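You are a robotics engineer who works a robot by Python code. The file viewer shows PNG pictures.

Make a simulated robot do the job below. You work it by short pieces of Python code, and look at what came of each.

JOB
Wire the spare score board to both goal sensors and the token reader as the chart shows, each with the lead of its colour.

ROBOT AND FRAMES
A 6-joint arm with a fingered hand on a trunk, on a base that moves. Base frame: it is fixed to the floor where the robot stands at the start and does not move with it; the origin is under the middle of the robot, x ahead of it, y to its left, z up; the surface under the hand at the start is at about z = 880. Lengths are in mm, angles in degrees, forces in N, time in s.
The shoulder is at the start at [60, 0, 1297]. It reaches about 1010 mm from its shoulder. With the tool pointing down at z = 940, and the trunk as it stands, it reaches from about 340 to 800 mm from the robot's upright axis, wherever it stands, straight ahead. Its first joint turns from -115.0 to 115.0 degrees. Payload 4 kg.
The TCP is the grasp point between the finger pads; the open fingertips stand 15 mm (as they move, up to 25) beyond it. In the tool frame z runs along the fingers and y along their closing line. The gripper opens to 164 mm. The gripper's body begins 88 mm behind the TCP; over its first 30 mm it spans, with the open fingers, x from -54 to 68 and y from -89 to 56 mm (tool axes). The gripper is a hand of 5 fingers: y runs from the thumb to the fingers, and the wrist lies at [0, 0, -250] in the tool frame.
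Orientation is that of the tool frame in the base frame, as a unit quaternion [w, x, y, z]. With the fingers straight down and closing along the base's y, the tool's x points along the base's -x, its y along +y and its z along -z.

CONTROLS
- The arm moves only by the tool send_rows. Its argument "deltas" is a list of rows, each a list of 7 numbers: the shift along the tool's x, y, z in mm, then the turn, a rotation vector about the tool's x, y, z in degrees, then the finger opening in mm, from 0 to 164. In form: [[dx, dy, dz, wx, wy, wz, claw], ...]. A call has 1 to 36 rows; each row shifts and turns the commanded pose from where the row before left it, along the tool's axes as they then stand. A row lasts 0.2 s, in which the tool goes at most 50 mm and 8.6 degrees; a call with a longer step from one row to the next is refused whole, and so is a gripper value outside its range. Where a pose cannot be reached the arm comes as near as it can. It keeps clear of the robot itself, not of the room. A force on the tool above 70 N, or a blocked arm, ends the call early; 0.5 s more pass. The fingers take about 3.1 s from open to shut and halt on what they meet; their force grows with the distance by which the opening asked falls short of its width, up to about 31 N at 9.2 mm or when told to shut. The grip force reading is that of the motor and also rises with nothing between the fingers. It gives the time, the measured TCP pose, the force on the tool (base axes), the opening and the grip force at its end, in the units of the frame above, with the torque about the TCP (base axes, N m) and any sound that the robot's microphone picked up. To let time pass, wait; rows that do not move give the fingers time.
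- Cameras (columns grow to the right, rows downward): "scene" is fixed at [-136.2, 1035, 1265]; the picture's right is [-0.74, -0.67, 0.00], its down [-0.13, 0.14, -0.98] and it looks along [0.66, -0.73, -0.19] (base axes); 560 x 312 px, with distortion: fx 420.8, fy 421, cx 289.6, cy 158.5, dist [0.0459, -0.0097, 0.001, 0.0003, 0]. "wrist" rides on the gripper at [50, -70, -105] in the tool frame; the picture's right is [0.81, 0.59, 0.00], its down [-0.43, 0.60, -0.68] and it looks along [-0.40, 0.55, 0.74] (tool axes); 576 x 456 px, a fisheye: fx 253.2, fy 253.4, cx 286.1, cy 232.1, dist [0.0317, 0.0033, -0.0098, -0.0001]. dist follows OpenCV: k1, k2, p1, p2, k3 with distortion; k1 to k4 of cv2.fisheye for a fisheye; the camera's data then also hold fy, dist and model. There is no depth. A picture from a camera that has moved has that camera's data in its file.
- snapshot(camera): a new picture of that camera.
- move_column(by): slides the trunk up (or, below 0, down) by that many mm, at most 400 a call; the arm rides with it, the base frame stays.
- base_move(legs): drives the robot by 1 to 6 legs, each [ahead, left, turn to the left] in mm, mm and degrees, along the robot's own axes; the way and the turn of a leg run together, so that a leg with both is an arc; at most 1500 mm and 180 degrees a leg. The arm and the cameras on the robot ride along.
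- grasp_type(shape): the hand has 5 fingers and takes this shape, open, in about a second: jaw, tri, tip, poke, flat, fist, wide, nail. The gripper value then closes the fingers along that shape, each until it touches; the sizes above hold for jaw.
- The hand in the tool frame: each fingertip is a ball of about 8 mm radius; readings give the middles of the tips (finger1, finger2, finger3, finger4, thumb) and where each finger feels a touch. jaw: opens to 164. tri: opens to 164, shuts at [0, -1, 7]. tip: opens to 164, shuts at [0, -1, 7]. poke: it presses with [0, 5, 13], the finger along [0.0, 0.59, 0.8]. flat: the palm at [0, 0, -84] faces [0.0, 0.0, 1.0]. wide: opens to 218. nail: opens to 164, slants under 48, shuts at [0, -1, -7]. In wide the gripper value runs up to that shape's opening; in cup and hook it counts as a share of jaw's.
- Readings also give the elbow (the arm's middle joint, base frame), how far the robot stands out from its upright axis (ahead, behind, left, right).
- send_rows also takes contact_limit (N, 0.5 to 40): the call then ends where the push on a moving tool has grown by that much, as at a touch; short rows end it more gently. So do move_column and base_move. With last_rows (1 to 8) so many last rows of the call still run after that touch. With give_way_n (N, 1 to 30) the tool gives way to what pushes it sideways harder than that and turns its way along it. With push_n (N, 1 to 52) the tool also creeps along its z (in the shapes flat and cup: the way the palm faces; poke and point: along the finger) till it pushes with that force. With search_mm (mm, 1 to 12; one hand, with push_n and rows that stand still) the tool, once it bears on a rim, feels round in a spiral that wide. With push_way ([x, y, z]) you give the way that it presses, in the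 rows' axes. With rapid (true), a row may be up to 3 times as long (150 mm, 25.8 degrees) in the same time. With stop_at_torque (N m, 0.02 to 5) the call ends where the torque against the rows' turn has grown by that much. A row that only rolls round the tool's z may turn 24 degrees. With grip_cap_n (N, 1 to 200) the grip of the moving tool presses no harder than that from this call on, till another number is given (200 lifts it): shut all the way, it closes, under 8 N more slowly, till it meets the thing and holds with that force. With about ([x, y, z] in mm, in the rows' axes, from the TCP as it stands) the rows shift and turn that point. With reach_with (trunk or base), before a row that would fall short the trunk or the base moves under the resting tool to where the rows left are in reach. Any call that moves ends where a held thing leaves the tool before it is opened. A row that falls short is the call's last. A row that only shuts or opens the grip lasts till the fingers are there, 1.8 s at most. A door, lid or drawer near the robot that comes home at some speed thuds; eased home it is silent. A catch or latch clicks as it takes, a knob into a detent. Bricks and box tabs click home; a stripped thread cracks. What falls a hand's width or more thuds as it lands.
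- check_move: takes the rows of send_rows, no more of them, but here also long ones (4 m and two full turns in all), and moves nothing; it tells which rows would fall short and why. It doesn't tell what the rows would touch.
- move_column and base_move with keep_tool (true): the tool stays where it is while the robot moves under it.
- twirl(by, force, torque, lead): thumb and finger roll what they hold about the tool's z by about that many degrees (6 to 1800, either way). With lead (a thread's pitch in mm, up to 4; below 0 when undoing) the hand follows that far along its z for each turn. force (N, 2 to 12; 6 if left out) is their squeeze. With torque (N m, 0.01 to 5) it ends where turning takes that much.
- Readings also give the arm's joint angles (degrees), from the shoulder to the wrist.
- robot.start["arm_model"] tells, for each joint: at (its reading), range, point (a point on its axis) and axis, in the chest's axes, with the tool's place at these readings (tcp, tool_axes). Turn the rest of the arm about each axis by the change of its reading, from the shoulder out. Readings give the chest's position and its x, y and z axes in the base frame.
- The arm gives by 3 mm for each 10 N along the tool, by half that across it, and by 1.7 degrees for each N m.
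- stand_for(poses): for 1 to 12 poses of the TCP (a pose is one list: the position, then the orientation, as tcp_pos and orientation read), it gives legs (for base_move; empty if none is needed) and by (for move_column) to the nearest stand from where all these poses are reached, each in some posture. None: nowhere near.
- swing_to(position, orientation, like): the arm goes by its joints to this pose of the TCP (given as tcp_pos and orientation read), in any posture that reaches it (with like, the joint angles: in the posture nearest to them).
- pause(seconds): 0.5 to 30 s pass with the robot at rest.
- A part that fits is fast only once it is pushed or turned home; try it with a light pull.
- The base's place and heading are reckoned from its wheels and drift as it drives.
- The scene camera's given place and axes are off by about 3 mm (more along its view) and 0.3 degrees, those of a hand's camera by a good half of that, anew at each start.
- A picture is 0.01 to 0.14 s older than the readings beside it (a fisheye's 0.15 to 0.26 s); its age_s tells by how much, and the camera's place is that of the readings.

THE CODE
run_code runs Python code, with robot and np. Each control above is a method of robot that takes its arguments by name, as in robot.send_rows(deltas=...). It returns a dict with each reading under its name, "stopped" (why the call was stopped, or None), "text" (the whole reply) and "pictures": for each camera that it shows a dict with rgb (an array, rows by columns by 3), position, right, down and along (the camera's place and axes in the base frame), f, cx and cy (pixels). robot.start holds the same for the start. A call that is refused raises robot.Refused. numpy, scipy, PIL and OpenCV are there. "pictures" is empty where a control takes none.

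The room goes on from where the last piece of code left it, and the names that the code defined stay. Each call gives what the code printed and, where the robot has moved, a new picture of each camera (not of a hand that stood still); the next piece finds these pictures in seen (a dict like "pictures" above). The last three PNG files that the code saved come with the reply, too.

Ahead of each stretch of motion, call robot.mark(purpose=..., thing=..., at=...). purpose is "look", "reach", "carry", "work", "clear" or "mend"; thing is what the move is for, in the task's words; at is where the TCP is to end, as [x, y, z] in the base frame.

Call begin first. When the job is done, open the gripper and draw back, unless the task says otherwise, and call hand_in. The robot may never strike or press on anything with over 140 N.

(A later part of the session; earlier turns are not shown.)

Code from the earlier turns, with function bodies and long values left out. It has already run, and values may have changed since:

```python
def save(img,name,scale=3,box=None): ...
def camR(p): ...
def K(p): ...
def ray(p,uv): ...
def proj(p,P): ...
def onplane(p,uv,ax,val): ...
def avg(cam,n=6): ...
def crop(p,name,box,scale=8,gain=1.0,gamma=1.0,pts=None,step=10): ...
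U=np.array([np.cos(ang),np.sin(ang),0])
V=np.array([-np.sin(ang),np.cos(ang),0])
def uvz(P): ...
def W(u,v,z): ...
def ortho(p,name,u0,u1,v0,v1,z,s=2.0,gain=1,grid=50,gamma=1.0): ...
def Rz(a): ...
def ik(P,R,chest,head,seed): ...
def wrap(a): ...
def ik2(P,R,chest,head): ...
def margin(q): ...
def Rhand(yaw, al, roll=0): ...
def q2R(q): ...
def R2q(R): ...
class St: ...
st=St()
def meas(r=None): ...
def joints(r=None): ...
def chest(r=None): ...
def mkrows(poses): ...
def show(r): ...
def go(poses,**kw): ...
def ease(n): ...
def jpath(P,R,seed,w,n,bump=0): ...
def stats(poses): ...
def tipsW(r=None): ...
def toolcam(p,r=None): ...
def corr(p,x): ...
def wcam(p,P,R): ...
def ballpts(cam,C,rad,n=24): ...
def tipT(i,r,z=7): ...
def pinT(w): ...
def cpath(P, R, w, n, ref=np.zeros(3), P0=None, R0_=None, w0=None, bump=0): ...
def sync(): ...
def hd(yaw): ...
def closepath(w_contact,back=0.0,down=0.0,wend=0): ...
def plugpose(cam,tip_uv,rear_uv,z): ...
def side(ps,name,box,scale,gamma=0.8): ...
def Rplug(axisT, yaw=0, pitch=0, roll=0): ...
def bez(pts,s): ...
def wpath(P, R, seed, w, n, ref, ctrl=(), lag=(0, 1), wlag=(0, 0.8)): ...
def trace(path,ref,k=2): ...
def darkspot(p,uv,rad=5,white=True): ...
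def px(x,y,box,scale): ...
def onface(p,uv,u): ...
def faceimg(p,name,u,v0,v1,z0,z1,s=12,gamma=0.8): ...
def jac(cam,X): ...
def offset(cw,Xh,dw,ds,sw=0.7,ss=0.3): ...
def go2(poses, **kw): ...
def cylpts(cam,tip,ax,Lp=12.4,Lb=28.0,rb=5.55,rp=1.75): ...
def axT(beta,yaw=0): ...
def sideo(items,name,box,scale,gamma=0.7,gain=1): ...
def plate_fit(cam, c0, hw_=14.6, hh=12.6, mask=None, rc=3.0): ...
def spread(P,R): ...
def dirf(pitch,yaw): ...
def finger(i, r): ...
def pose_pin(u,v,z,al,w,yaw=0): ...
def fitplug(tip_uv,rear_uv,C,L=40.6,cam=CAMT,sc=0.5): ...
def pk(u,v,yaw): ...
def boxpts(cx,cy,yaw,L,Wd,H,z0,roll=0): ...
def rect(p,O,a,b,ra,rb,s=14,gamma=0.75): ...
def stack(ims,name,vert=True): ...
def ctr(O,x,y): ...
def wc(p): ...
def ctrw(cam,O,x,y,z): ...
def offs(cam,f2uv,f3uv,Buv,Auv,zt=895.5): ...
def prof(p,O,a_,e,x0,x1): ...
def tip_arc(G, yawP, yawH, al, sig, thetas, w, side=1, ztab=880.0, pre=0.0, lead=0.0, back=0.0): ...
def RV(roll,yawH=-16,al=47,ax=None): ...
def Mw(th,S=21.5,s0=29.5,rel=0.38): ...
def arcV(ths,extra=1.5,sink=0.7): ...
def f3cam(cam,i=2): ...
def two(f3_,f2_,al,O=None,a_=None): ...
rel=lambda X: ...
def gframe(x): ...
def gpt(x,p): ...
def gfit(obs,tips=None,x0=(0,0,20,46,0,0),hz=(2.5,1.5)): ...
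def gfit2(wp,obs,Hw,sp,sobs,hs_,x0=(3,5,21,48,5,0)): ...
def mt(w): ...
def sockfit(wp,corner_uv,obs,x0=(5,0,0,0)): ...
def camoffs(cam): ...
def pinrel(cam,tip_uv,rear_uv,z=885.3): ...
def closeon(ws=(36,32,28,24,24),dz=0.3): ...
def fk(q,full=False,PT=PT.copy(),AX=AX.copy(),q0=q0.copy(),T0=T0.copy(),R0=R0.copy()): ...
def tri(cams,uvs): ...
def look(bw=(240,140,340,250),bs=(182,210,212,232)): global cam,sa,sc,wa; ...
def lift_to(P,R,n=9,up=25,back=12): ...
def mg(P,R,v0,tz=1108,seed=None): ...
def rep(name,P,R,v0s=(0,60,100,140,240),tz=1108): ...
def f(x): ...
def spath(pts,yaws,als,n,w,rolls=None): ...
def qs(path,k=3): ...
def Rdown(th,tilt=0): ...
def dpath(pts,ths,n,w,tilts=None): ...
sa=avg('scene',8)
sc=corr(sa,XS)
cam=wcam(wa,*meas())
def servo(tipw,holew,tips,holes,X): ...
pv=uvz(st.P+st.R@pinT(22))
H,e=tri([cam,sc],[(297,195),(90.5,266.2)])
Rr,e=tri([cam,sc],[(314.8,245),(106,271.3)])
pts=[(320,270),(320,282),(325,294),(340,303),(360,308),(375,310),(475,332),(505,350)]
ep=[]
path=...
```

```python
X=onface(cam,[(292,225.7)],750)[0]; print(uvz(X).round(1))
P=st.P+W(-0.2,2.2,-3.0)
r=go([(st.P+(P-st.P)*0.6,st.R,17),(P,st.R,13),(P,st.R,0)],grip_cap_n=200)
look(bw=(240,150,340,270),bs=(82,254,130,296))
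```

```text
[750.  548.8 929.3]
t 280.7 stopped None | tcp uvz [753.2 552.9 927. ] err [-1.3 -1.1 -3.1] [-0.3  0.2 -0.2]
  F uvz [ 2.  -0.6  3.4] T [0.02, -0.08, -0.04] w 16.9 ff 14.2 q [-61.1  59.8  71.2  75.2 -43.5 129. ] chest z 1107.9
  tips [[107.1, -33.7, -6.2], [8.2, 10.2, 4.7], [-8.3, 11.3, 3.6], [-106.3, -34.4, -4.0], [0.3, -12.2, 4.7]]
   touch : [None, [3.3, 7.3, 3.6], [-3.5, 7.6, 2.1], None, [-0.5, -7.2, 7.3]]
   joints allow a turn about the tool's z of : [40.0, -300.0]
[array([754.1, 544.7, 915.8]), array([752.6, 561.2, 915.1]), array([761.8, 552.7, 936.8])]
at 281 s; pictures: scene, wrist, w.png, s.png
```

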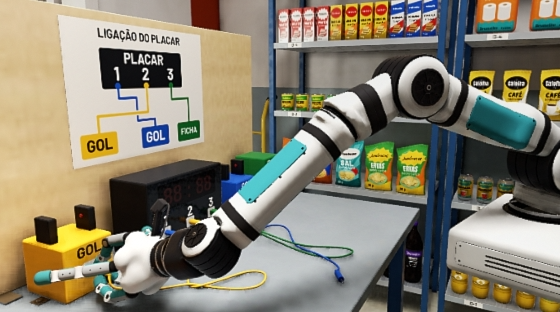

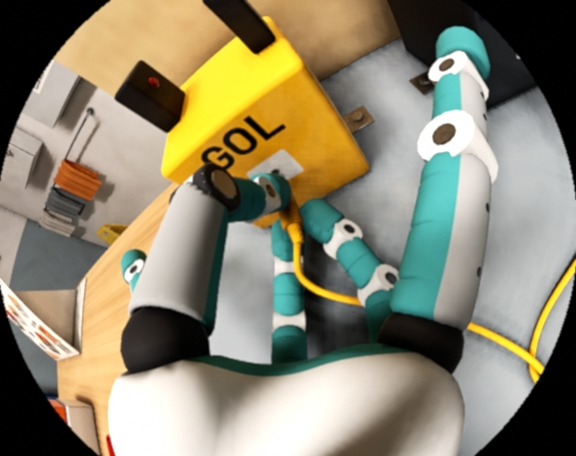

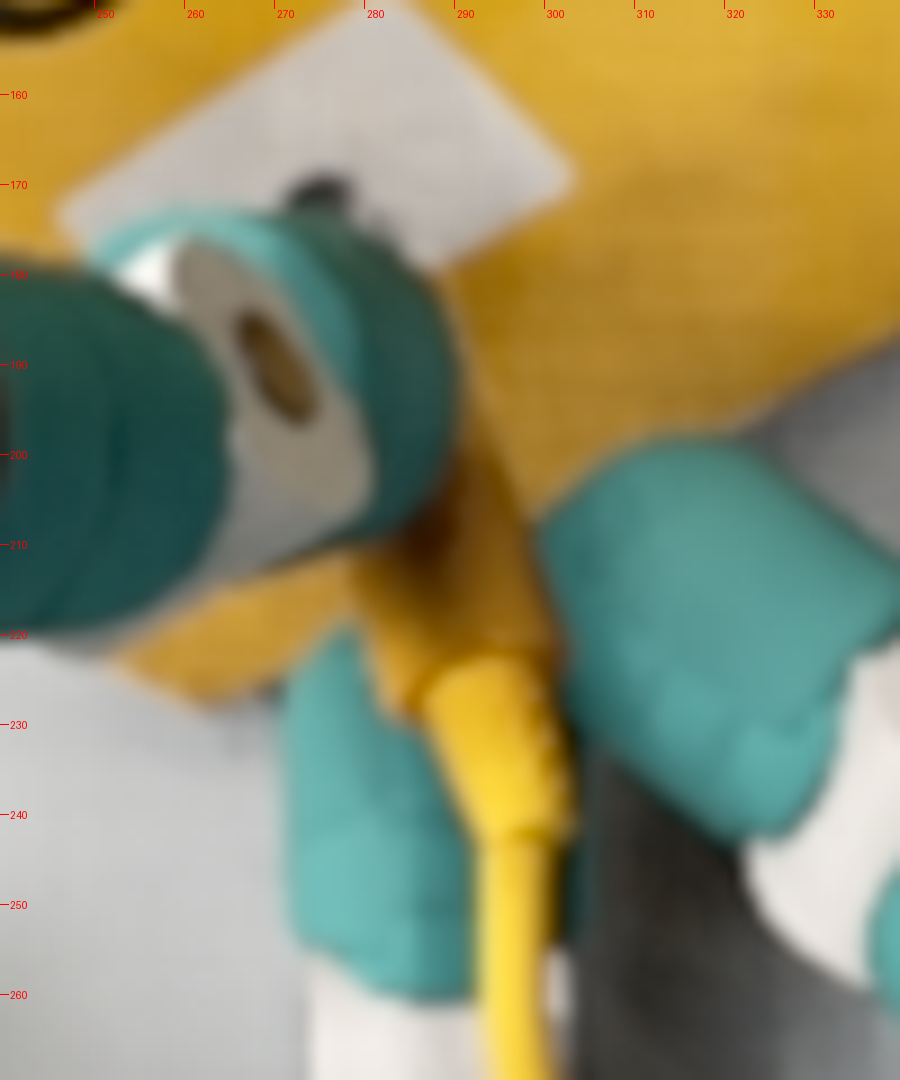

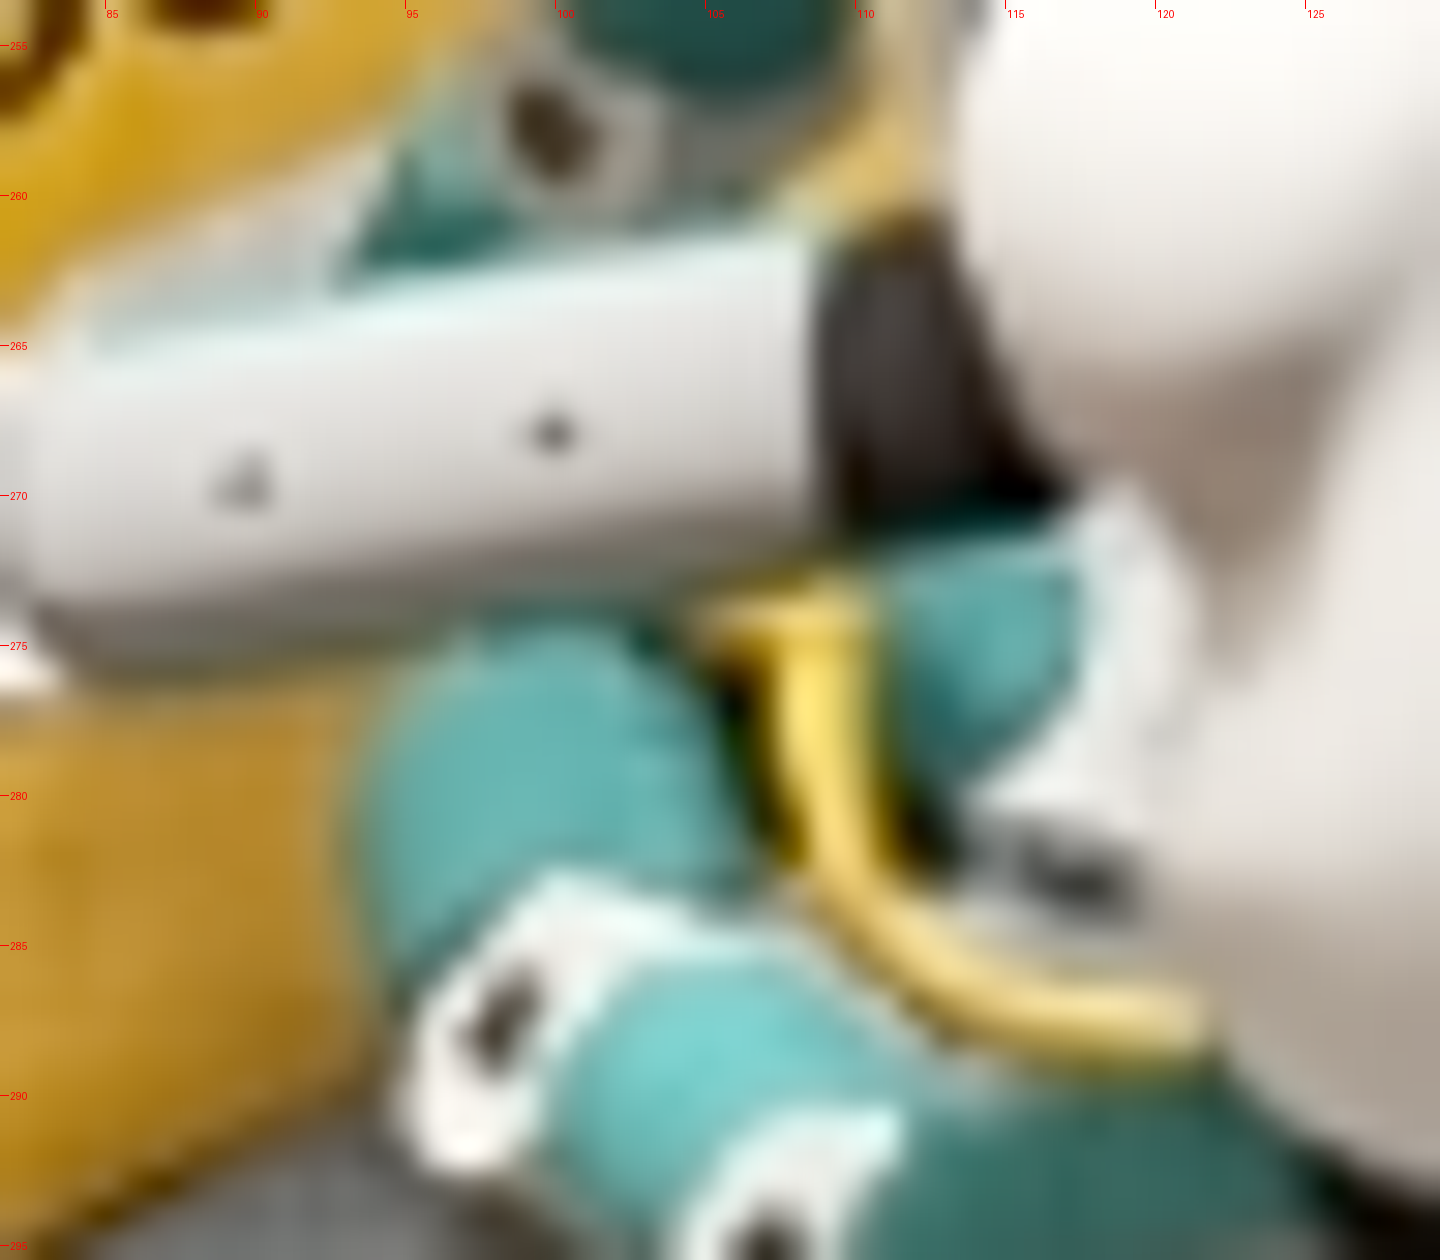

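```python
robot.mark(purpose='work',thing='yellow lead plug into the yellow goal sensor',at=list(map(float,st.P+W(15,0,0))))
P=st.P.copy()
r=go2([(P+W(du,dv,dz),st.R,0) for du,dv,dz in [(2,0,1.2),(5,0,2),(9,0,2.2),(13,0,2.2),(17,0,2.0),(20,0,1.7),(23,0,1.4),(26,0,1.1)]],contact_limit=27)
look(bw=(240,150,340,270),bs=(82,254,130,296))
```

```text
t 283.1 stopped stopped in row 8: the force on the tool changed by as much as was asked; the commanded pose now lies on the row's line, as far along as the tool got | tcp uvz [765.4 554.5 933.8] err [-15.1   0.6   2.6] [-0.3  0.2 -0.2]
  F uvz [-7.6 -3.4  7.2] T [0.02, 0.0, -0.02] w 17.2 ff 31.2 q [-60.6  61.1  67.8  76.9 -42.5 126.1] chest z 1109.2
  tips [[91.7, -28.8, 4.1], [9.3, 11.9, 4.2], [-8.7, 12.4, 5.3], [-98.6, -31.5, 0.0], [0.1, -3.5, 0.0]]
   touch : [None, [5.1, 8.9, 4.8], [-5.0, 8.6, 4.0], None, [-0.2, -0.6, 3.2]]
   joints allow a turn about the tool's z of : [40.0, -290.0]
   stopped in row 8 : the force on the tool changed by as much as was asked; the commanded pose now lies on the row's line, as far along as the tool got
[array([765.3, 545.2, 921.2]), array([766.1, 563.2, 920.3]), array([766.6, 554.5, 937.1])]
at 283 s; pictures: scene, wrist, w.png, s.png
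```

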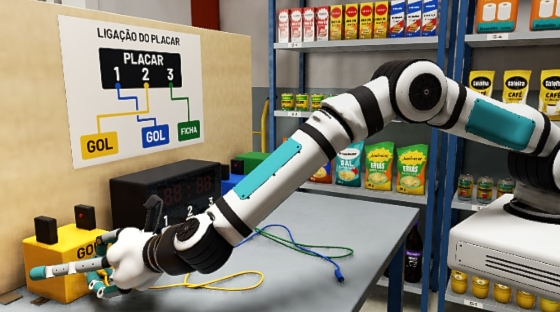

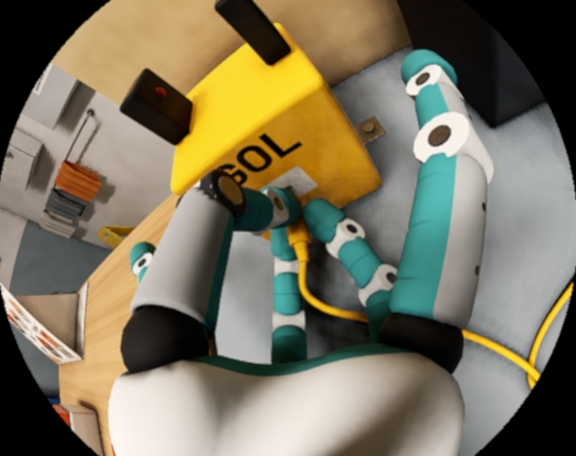

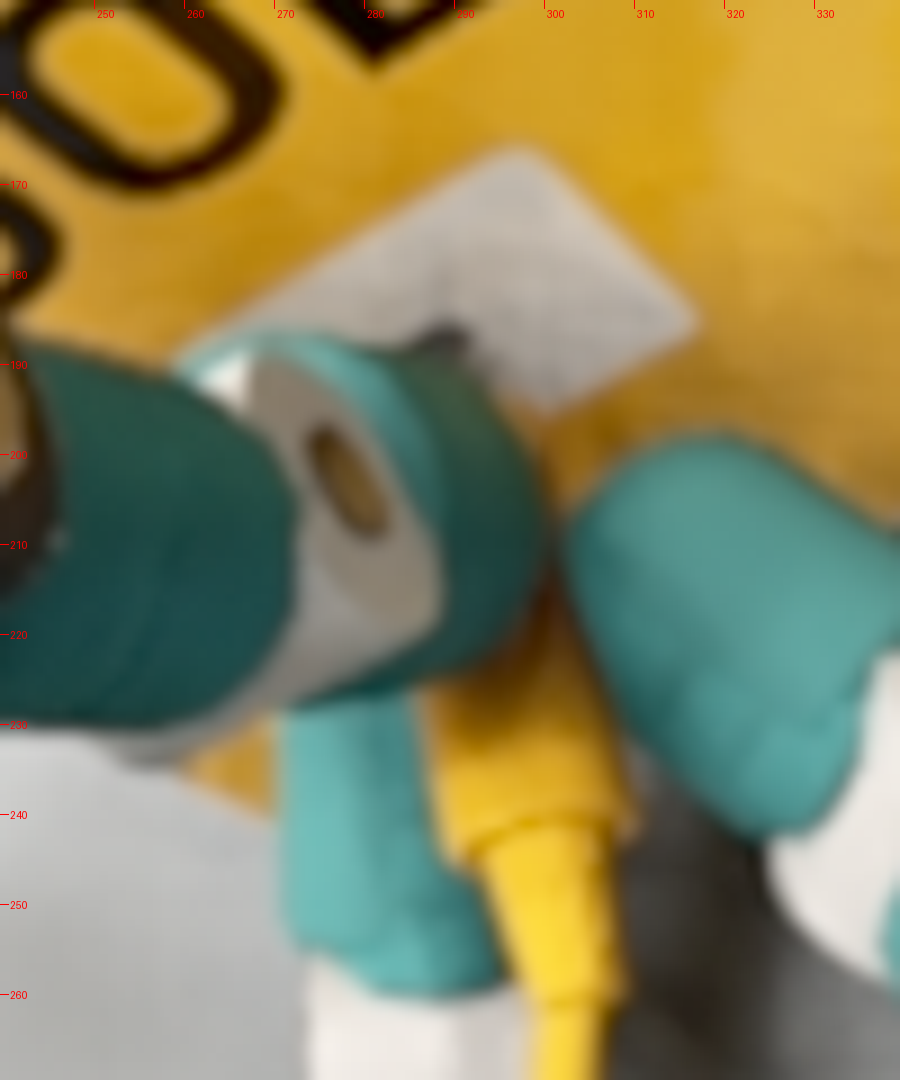

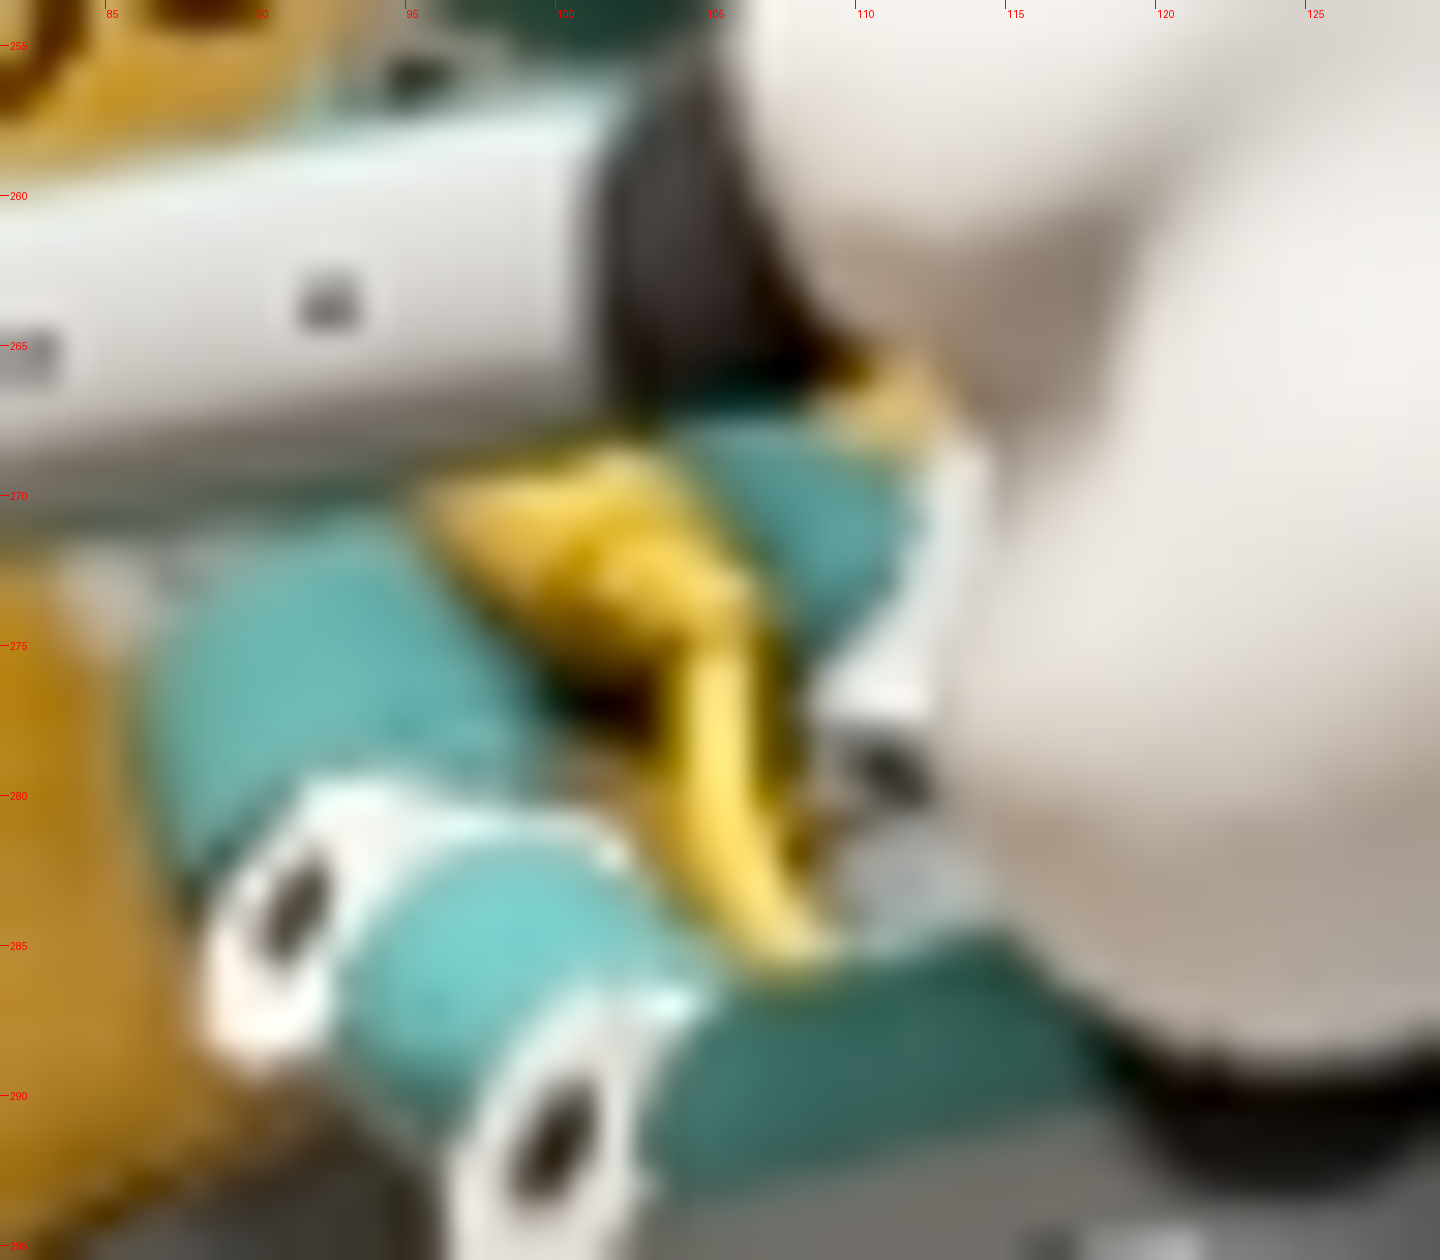

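```python
H,e=tri([cam,sc],[(288,187.8),(90.5,266.2)]); print('hole',uvz(H).round(1),e)
Rr,e=tri([cam,sc],[(299.3,243),(102.5,272)]); print('rear',uvz(Rr).round(1),e)
Pm,Rm=meas(); print([uvz(Pm+Rm@np.array(t)).round(1) for t in st.r['touch'] if t is not None])
print(st.r['text'][:400])
```

```text
hole [789.3 552.4 927.1] [array([0.7, 0.5]), array([-0.2, -0.2])]
rear [754.  556.1 924.6] [array([-0.5, -0.3]), array([0.2, 0.1])]
[array([766.9, 549.4, 923.8]), array([766.2, 559.5, 924.3]), array([768.6, 554.8, 933.3])]
clock: 283.1
tcp_pos: [585.9, 741.7, 933.8]
orientation: [-0.456, 0.656, -0.492, 0.345]
ft_force: [-6.4, -5.3, 7.2]
torque: [0.02, 0.0, -0.02]
width: 17.2
finger_force: 31.2
shape: tri
fingertips: [[91.7, -28.8, 4.1], [9.3, 11.9, 4.2], [-8.7, 12.4, 5.3], [-98.6, -31.5, 0.0], [0.1, -3.5, 0.0]]
touch: [-, [5.1, 8.9, 4.8], [-5.0, 8.6, 4.0], -, [-0.2, -0.6, 3.2]]
joint angles: [-60.6, 61.1, 0.0, 67.8,
at 283 s; pictures: none, as the robot has not moved
```

```python
sync(); P=st.P.copy()
r=go([(P+W(-1,-1.3,1.5),st.R,0),(P+W(-1.5,-2.6,2.8),st.R,0)])
look(bw=(250,160,340,270),bs=(84,258,120,290))
```

```text
t 283.7 stopped None | tcp uvz [765.6 552.2 934. ] err [ 1.7  0.3 -2.6] [0.  0.1 0.4]
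  F uvz [-3.3  2.8  2.6] T [0.0, -0.05, 0.05] w 17.1 ff 30.6 q [-60.3  60.4  68.9  76.1 -42.2 126.8] chest z 1108.4
  tips [[88.6, -28.9, 4.5], [8.7, 12.0, 5.4], [-8.7, 12.4, 5.3], [-97.0, -30.7, 1.6], [0.1, -3.5, 0.0]]
   touch : [None, [4.7, 9.2, 4.1], [-5.2, 8.8, 3.3], None, [-0.2, -0.3, 1.9]]
   joints allow a turn about the tool's z of : [40.0, -300.0]
[array([766.6, 543.5, 920.9]), array([766.2, 560.9, 920.5]), array([766.8, 552.1, 937.3])]
at 284 s; pictures: scene, wrist, w.png, s.png
```

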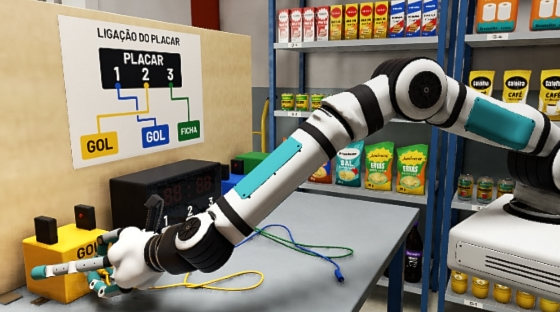

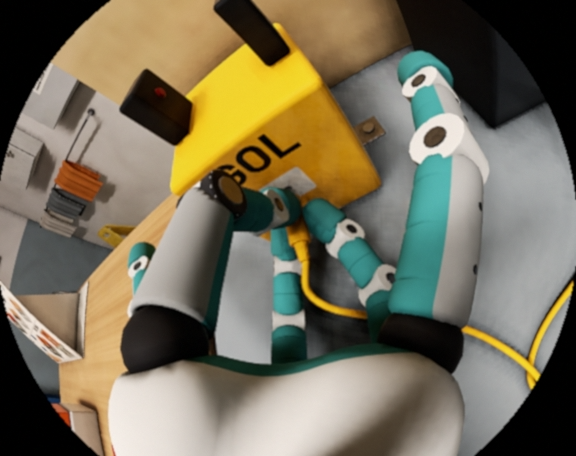

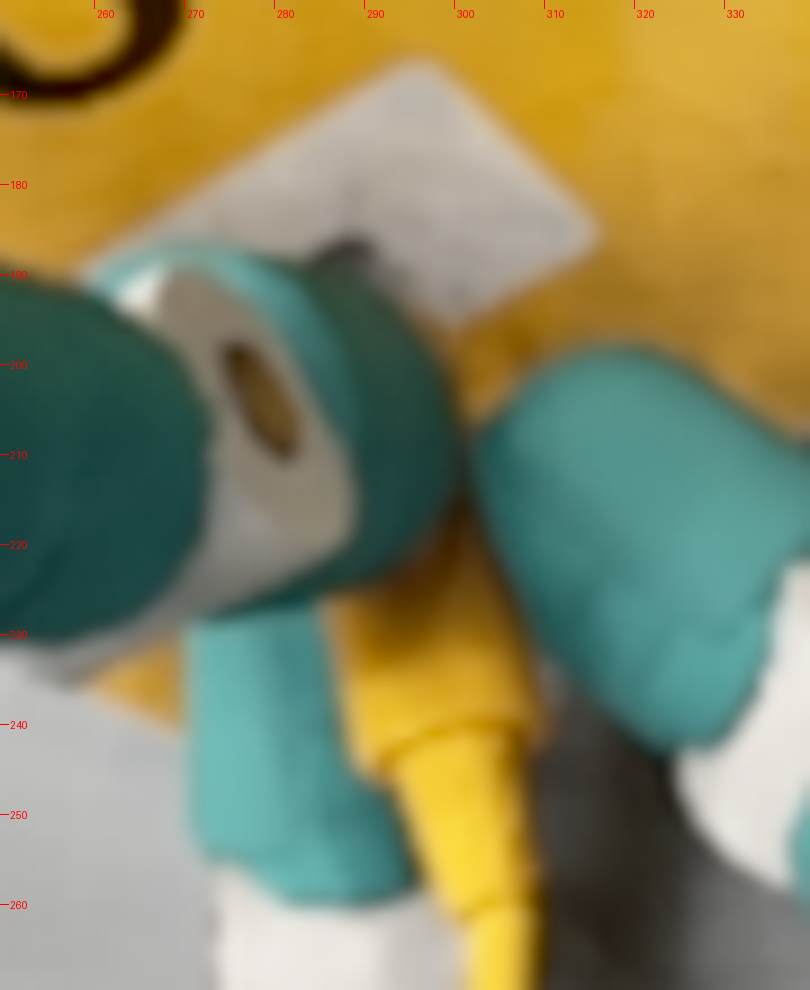

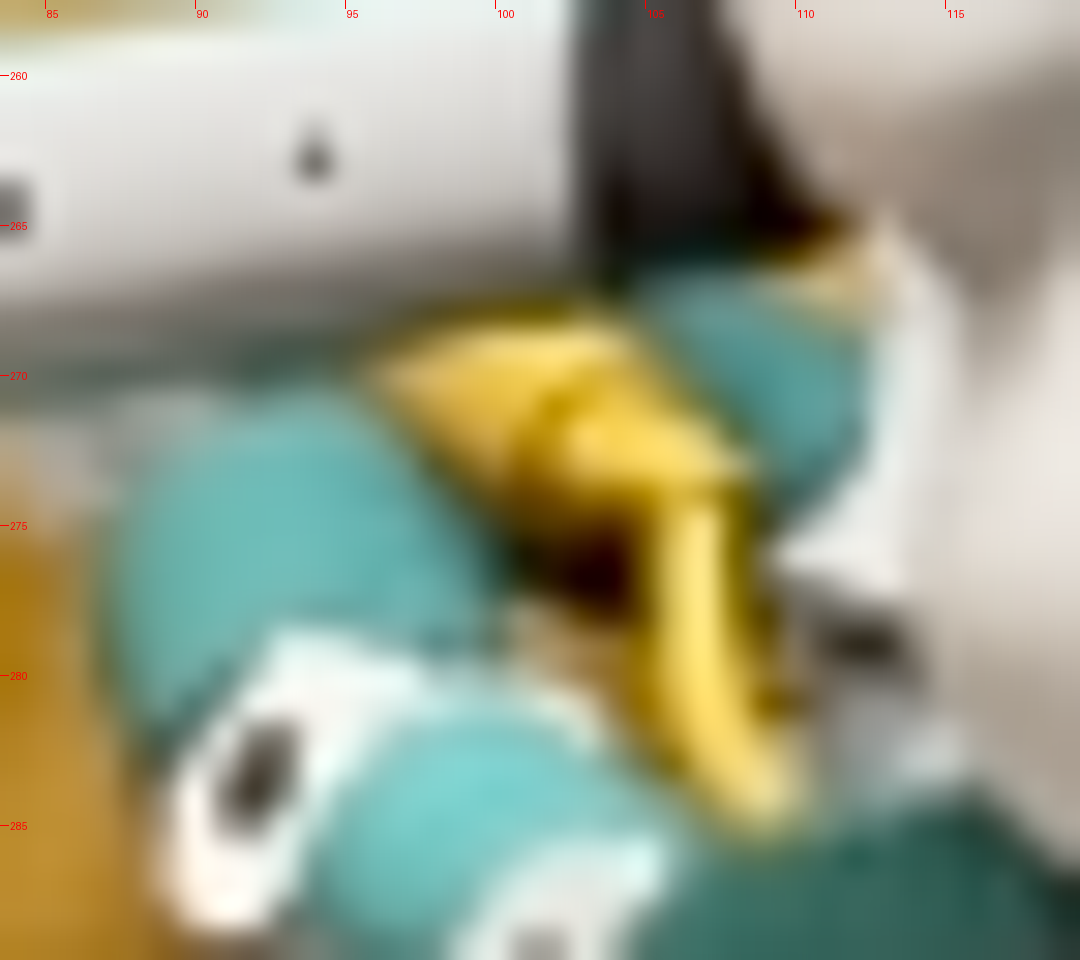

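```python
sync(); P=st.P.copy()
r=go([(P+W(2*k,0,0),st.R,0) for k in range(1,11)],give_way_n=1.5,contact_limit=24)
print([l for l in r['text'].split('\n') if 'heard' in l or 'gave' in l]); sync()
look(bw=(250,160,340,270),bs=(84,258,120,290))
```

```text
t 286.2 stopped None | tcp uvz [775.4 552.9 940.5] err [-10.2   0.6   6.5] [ 2.  -6.3 -1.5]
  F uvz [-23.2  -0.7   2. ] T [-0.03, 0.14, -0.1] w 12.9 ff 16.4 q [-60.4  63.8  65.7  70.2 -47.3 131.7] chest z 1107.7
  tips [[96.7, -31.7, 1.2], [10.3, 5.2, 2.7], [-9.6, 4.1, 3.0], [-95.7, -31.4, 1.1], [-0.5, 3.2, -4.0]]
   touch : [None, [9.3, 3.3, 6.9], None, None, None]
   joints allow a turn about the tool's z of : [40.0, -300.0]
[]
[array([776.7, 542.5, 934.8]), array([777.5, 562.4, 935.8]), array([770.8, 553.4, 938.3])]
at 286 s; pictures: scene, wrist, w.png, s.png
```

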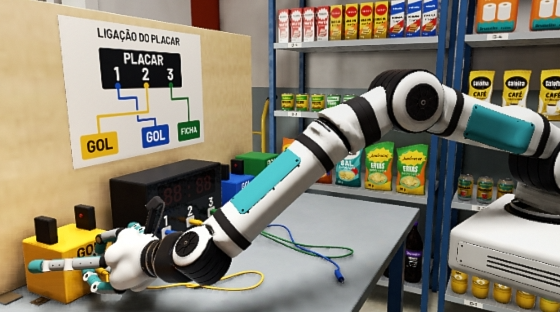

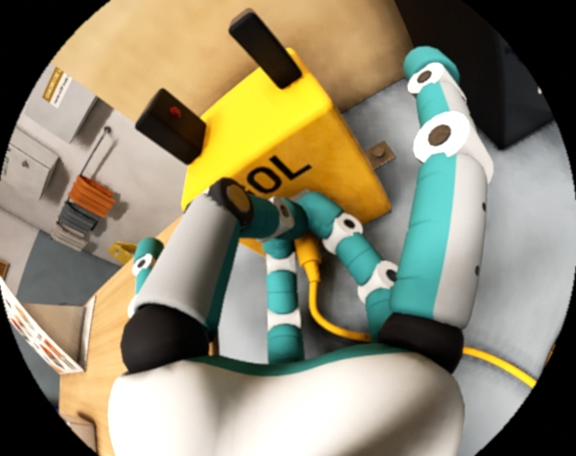

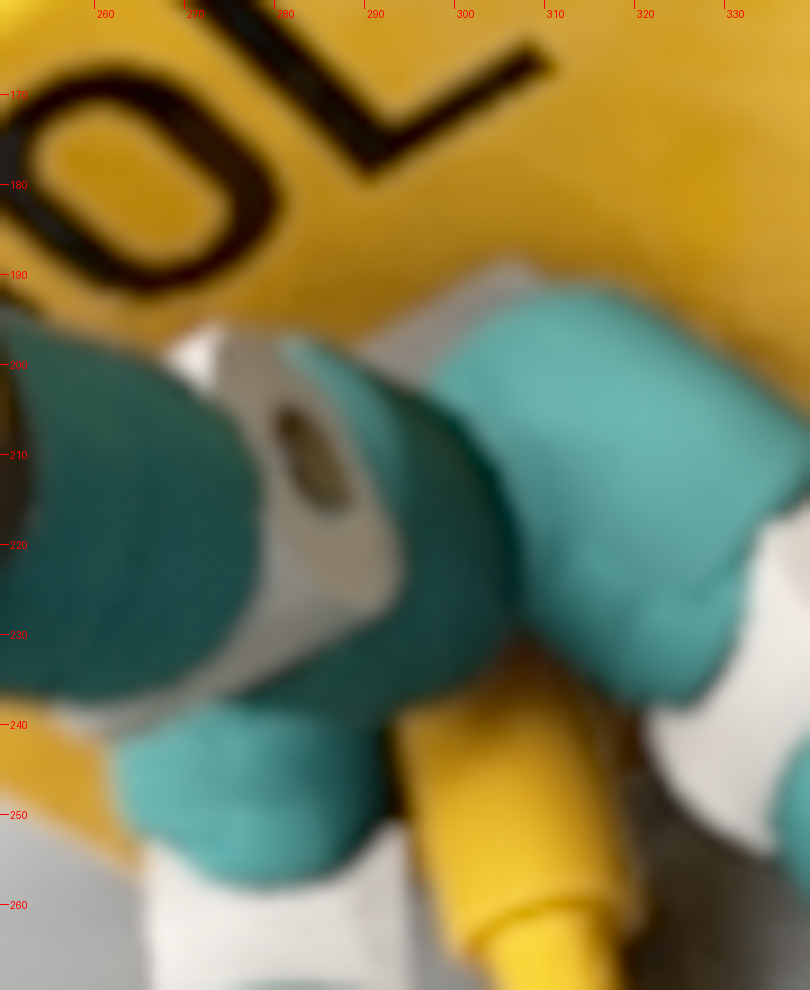

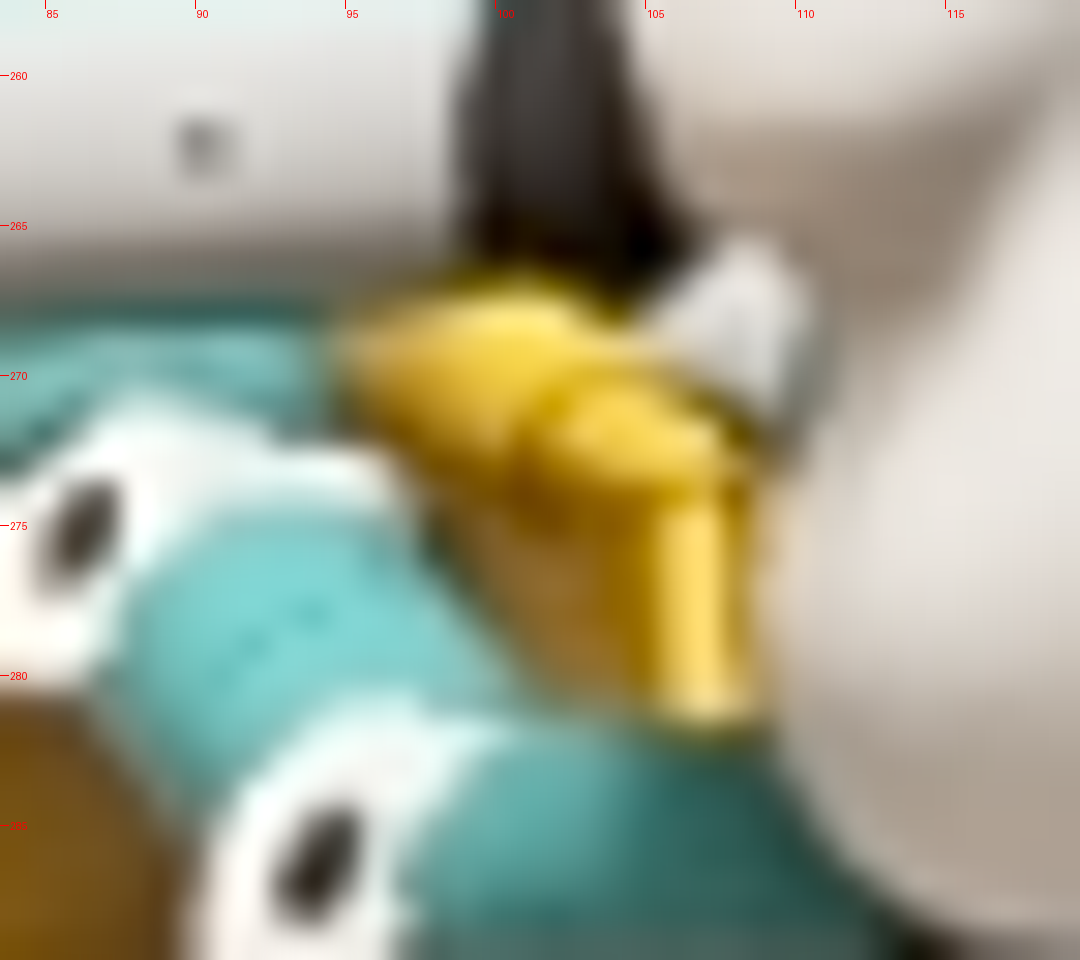

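```python
robot.mark(purpose='mend',thing='yellow lead plug in the yellow goal sensor',at=list(map(float,W(756,552.5,930))))
Pm,Rm=meas(); P=st.P.copy(); R=st.R.copy()
print(np.degrees(np.arcsin(-R[2,2])), np.degrees(np.arctan2(R[:,2]@V,R[:,2]@U)), np.degrees(np.arcsin(R[2,0])))
r=go([(P+W(-9,0,1),R,0),(P+W(-14,0,4),R,20),(P+W(-19,0,9),R,32),(P+W(-23,0,12),R,44),(P+W(-24,0,12),R,46)])
look(bw=(250,150,350,270),bs=(82,254,120,286))
```

```text
13.72555663388257 -0.781580534914034 -0.009851987492481272
t 287.9 stopped None | tcp uvz [763.6 549.6 953.6] err [12.2 -3.3  1.1] [ 0.  -0.3 -0.1]
  F uvz [-0.7  0.1 -0.1] T [0.02, -0.01, 0.01] w 46.6 ff 0.0 q [-61.2  60.4  70.4  69.4 -48.7 133.4] chest z 1108.0
  tips [[113.3, -36.7, -10.9], [17.9, 24.9, 6.3], [-18.9, 30.3, 6.6], [-113.5, -36.8, -11.5], [-0.2, -30.1, 6.6]]
   joints allow a turn about the tool's z of : [40.0, -300.0]
[array([763.7, 531.6, 927.9]), array([763.3, 568.4, 922.6]), array([777. , 549.6, 981.4])]
at 288 s; pictures: scene, wrist, w.png, s.png
```

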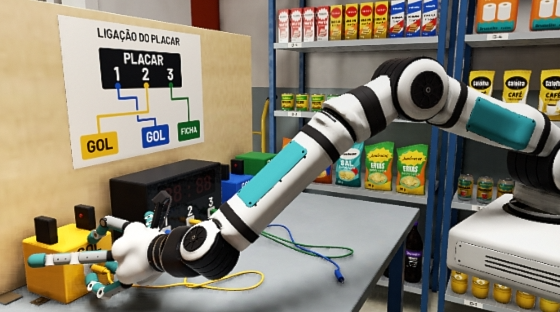

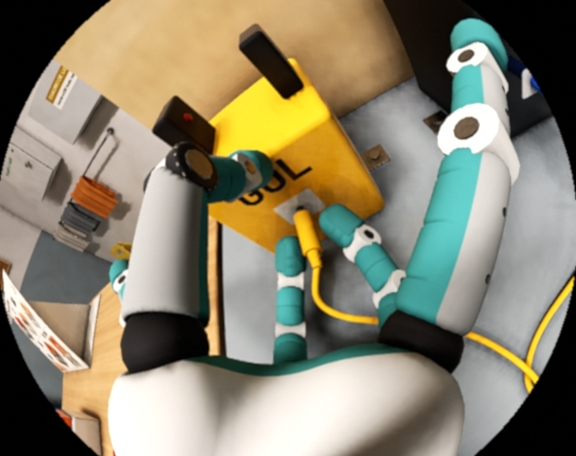

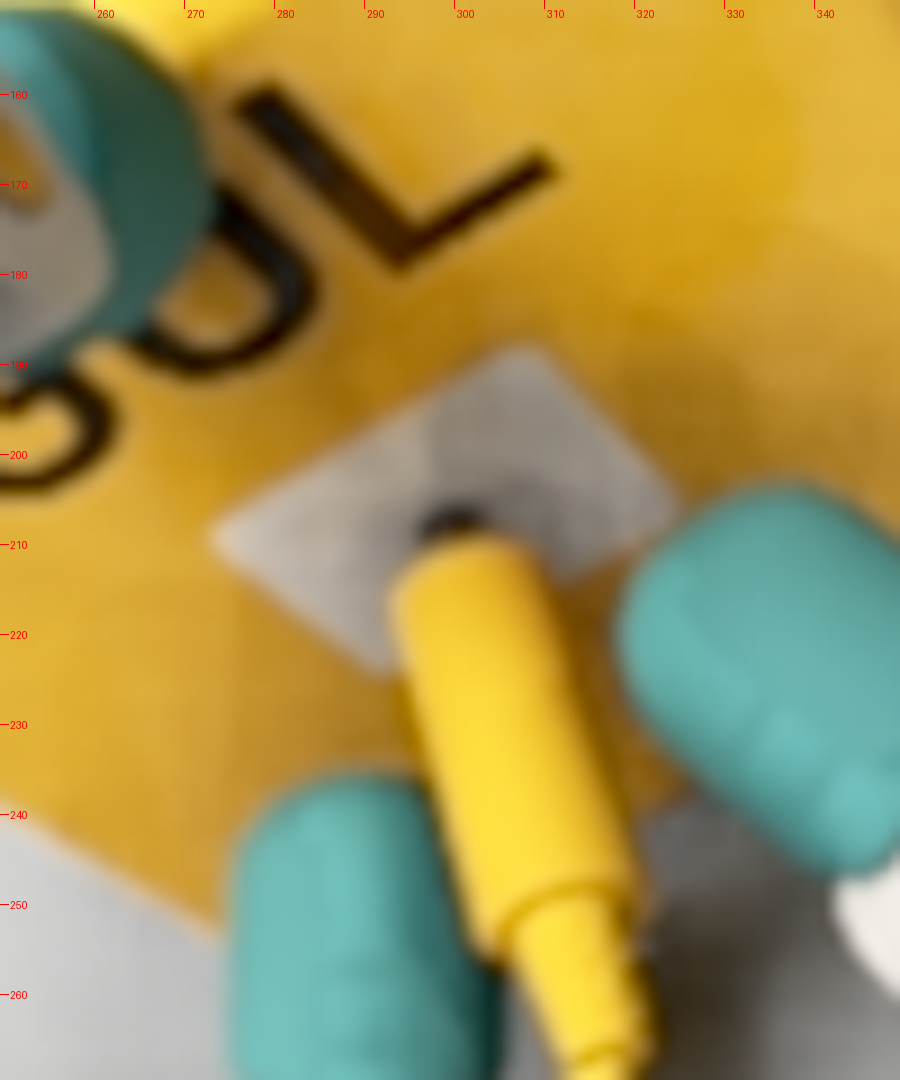

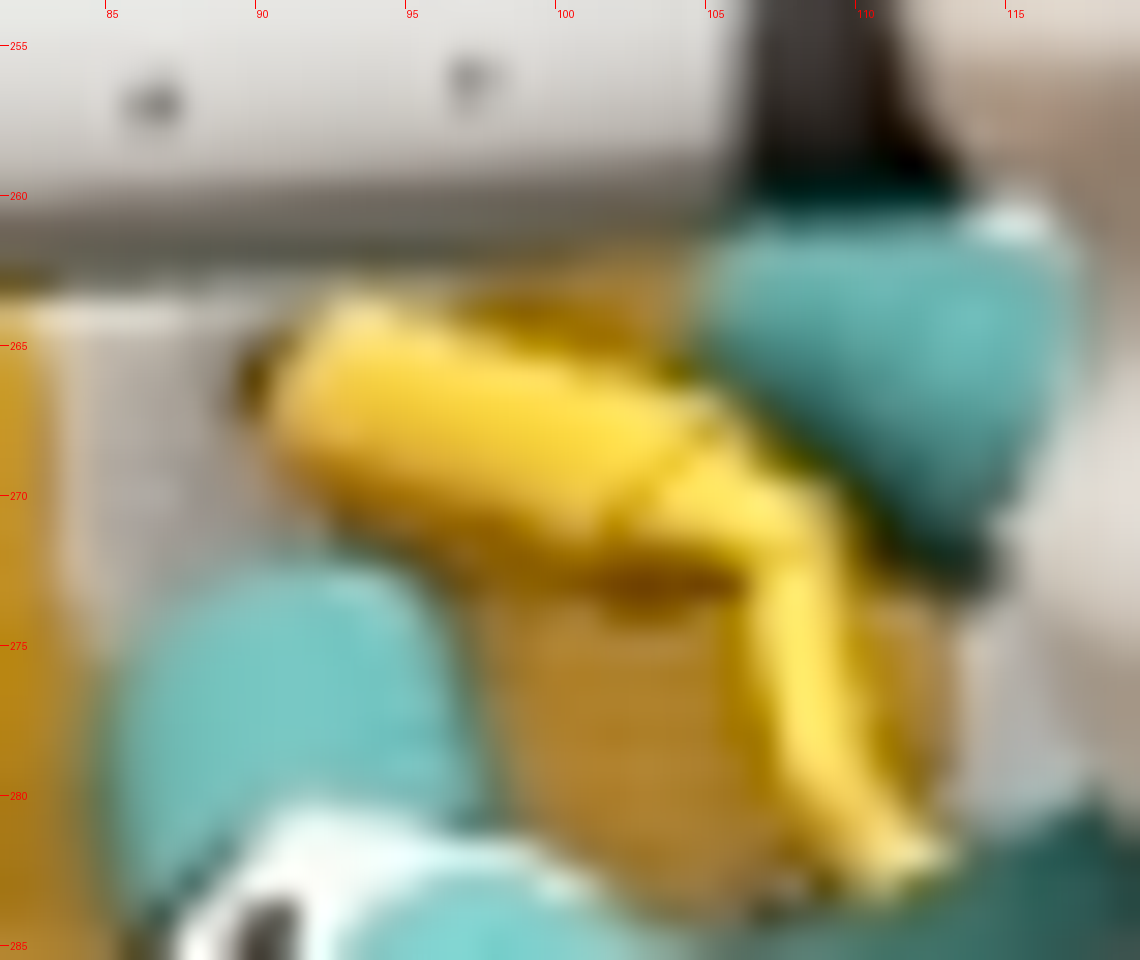

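```python
H,e=tri([cam,sc],[(299.5,208.3),(90.5,266.2)]); print('hole',uvz(H).round(1),e)
Rr,e=tri([cam,sc],[(311.5,252.3),(103.7,270.2)]); print('rear',uvz(Rr).round(1),e)
sync(); rr=uvz(Rr)
cu=rr[0]-6.0; cv=rr[1]; cz=rr[2]
pu=cu-10.5*np.sin(np.radians(13))
path=[pose_pin(u_,cv,z_,13,w_,0) for u_,z_,w_ in [(pu+9,926,46),(pu+3,922,46),(pu,918,42),(pu,916,32),(pu,916,22),(pu,916.5,14)]]
robot.mark(purpose='reach',thing='yellow lead plug, rear shoulder',at=list(map(float,path[-1][0])))
stats(path); print(uvz(path[-1][0]))
r=go(path,grip_cap_n=14)
look(bw=(240,150,340,270),bs=(82,254,130,296))
```

```text
hole [789.4 552.5 927.3] [array([0.9, 0.8]), array([-0.3, -0.3])]
rear [755.1 552.7 926.3] [array([-0.1, -0.1]), array([0., 0.])]
n 6 max step 9.7 1.0
[742.68308227 552.72633596 929.89863812]
t 289.7 stopped None | tcp uvz [741.6 550.7 928.6] err [-1.1 -2.  -1.3] [ 0.  -0.3  0. ]
  F uvz [-0.3 -0.3  0.9] T [0.0, 0.0, 0.0] w 17.2 ff 8.0 q [-62.5  61.1  73.9  65.8 -51.2 138.8] chest z 1108.0
  tips [[112.4, -37.0, -10.2], [9.1, 13.4, 5.8], [-8.9, 12.6, 5.8], [-111.7, -36.8, -10.9], [0.0, -15.1, 5.9]]
   joints allow a turn about the tool's z of : [30.0, -310.0]
[array([744.3, 541.6, 914.3]), array([744.5, 559.6, 915. ]), array([750.7, 550.7, 942. ])]
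at 290 s; pictures: scene, wrist, w.png, s.png
```

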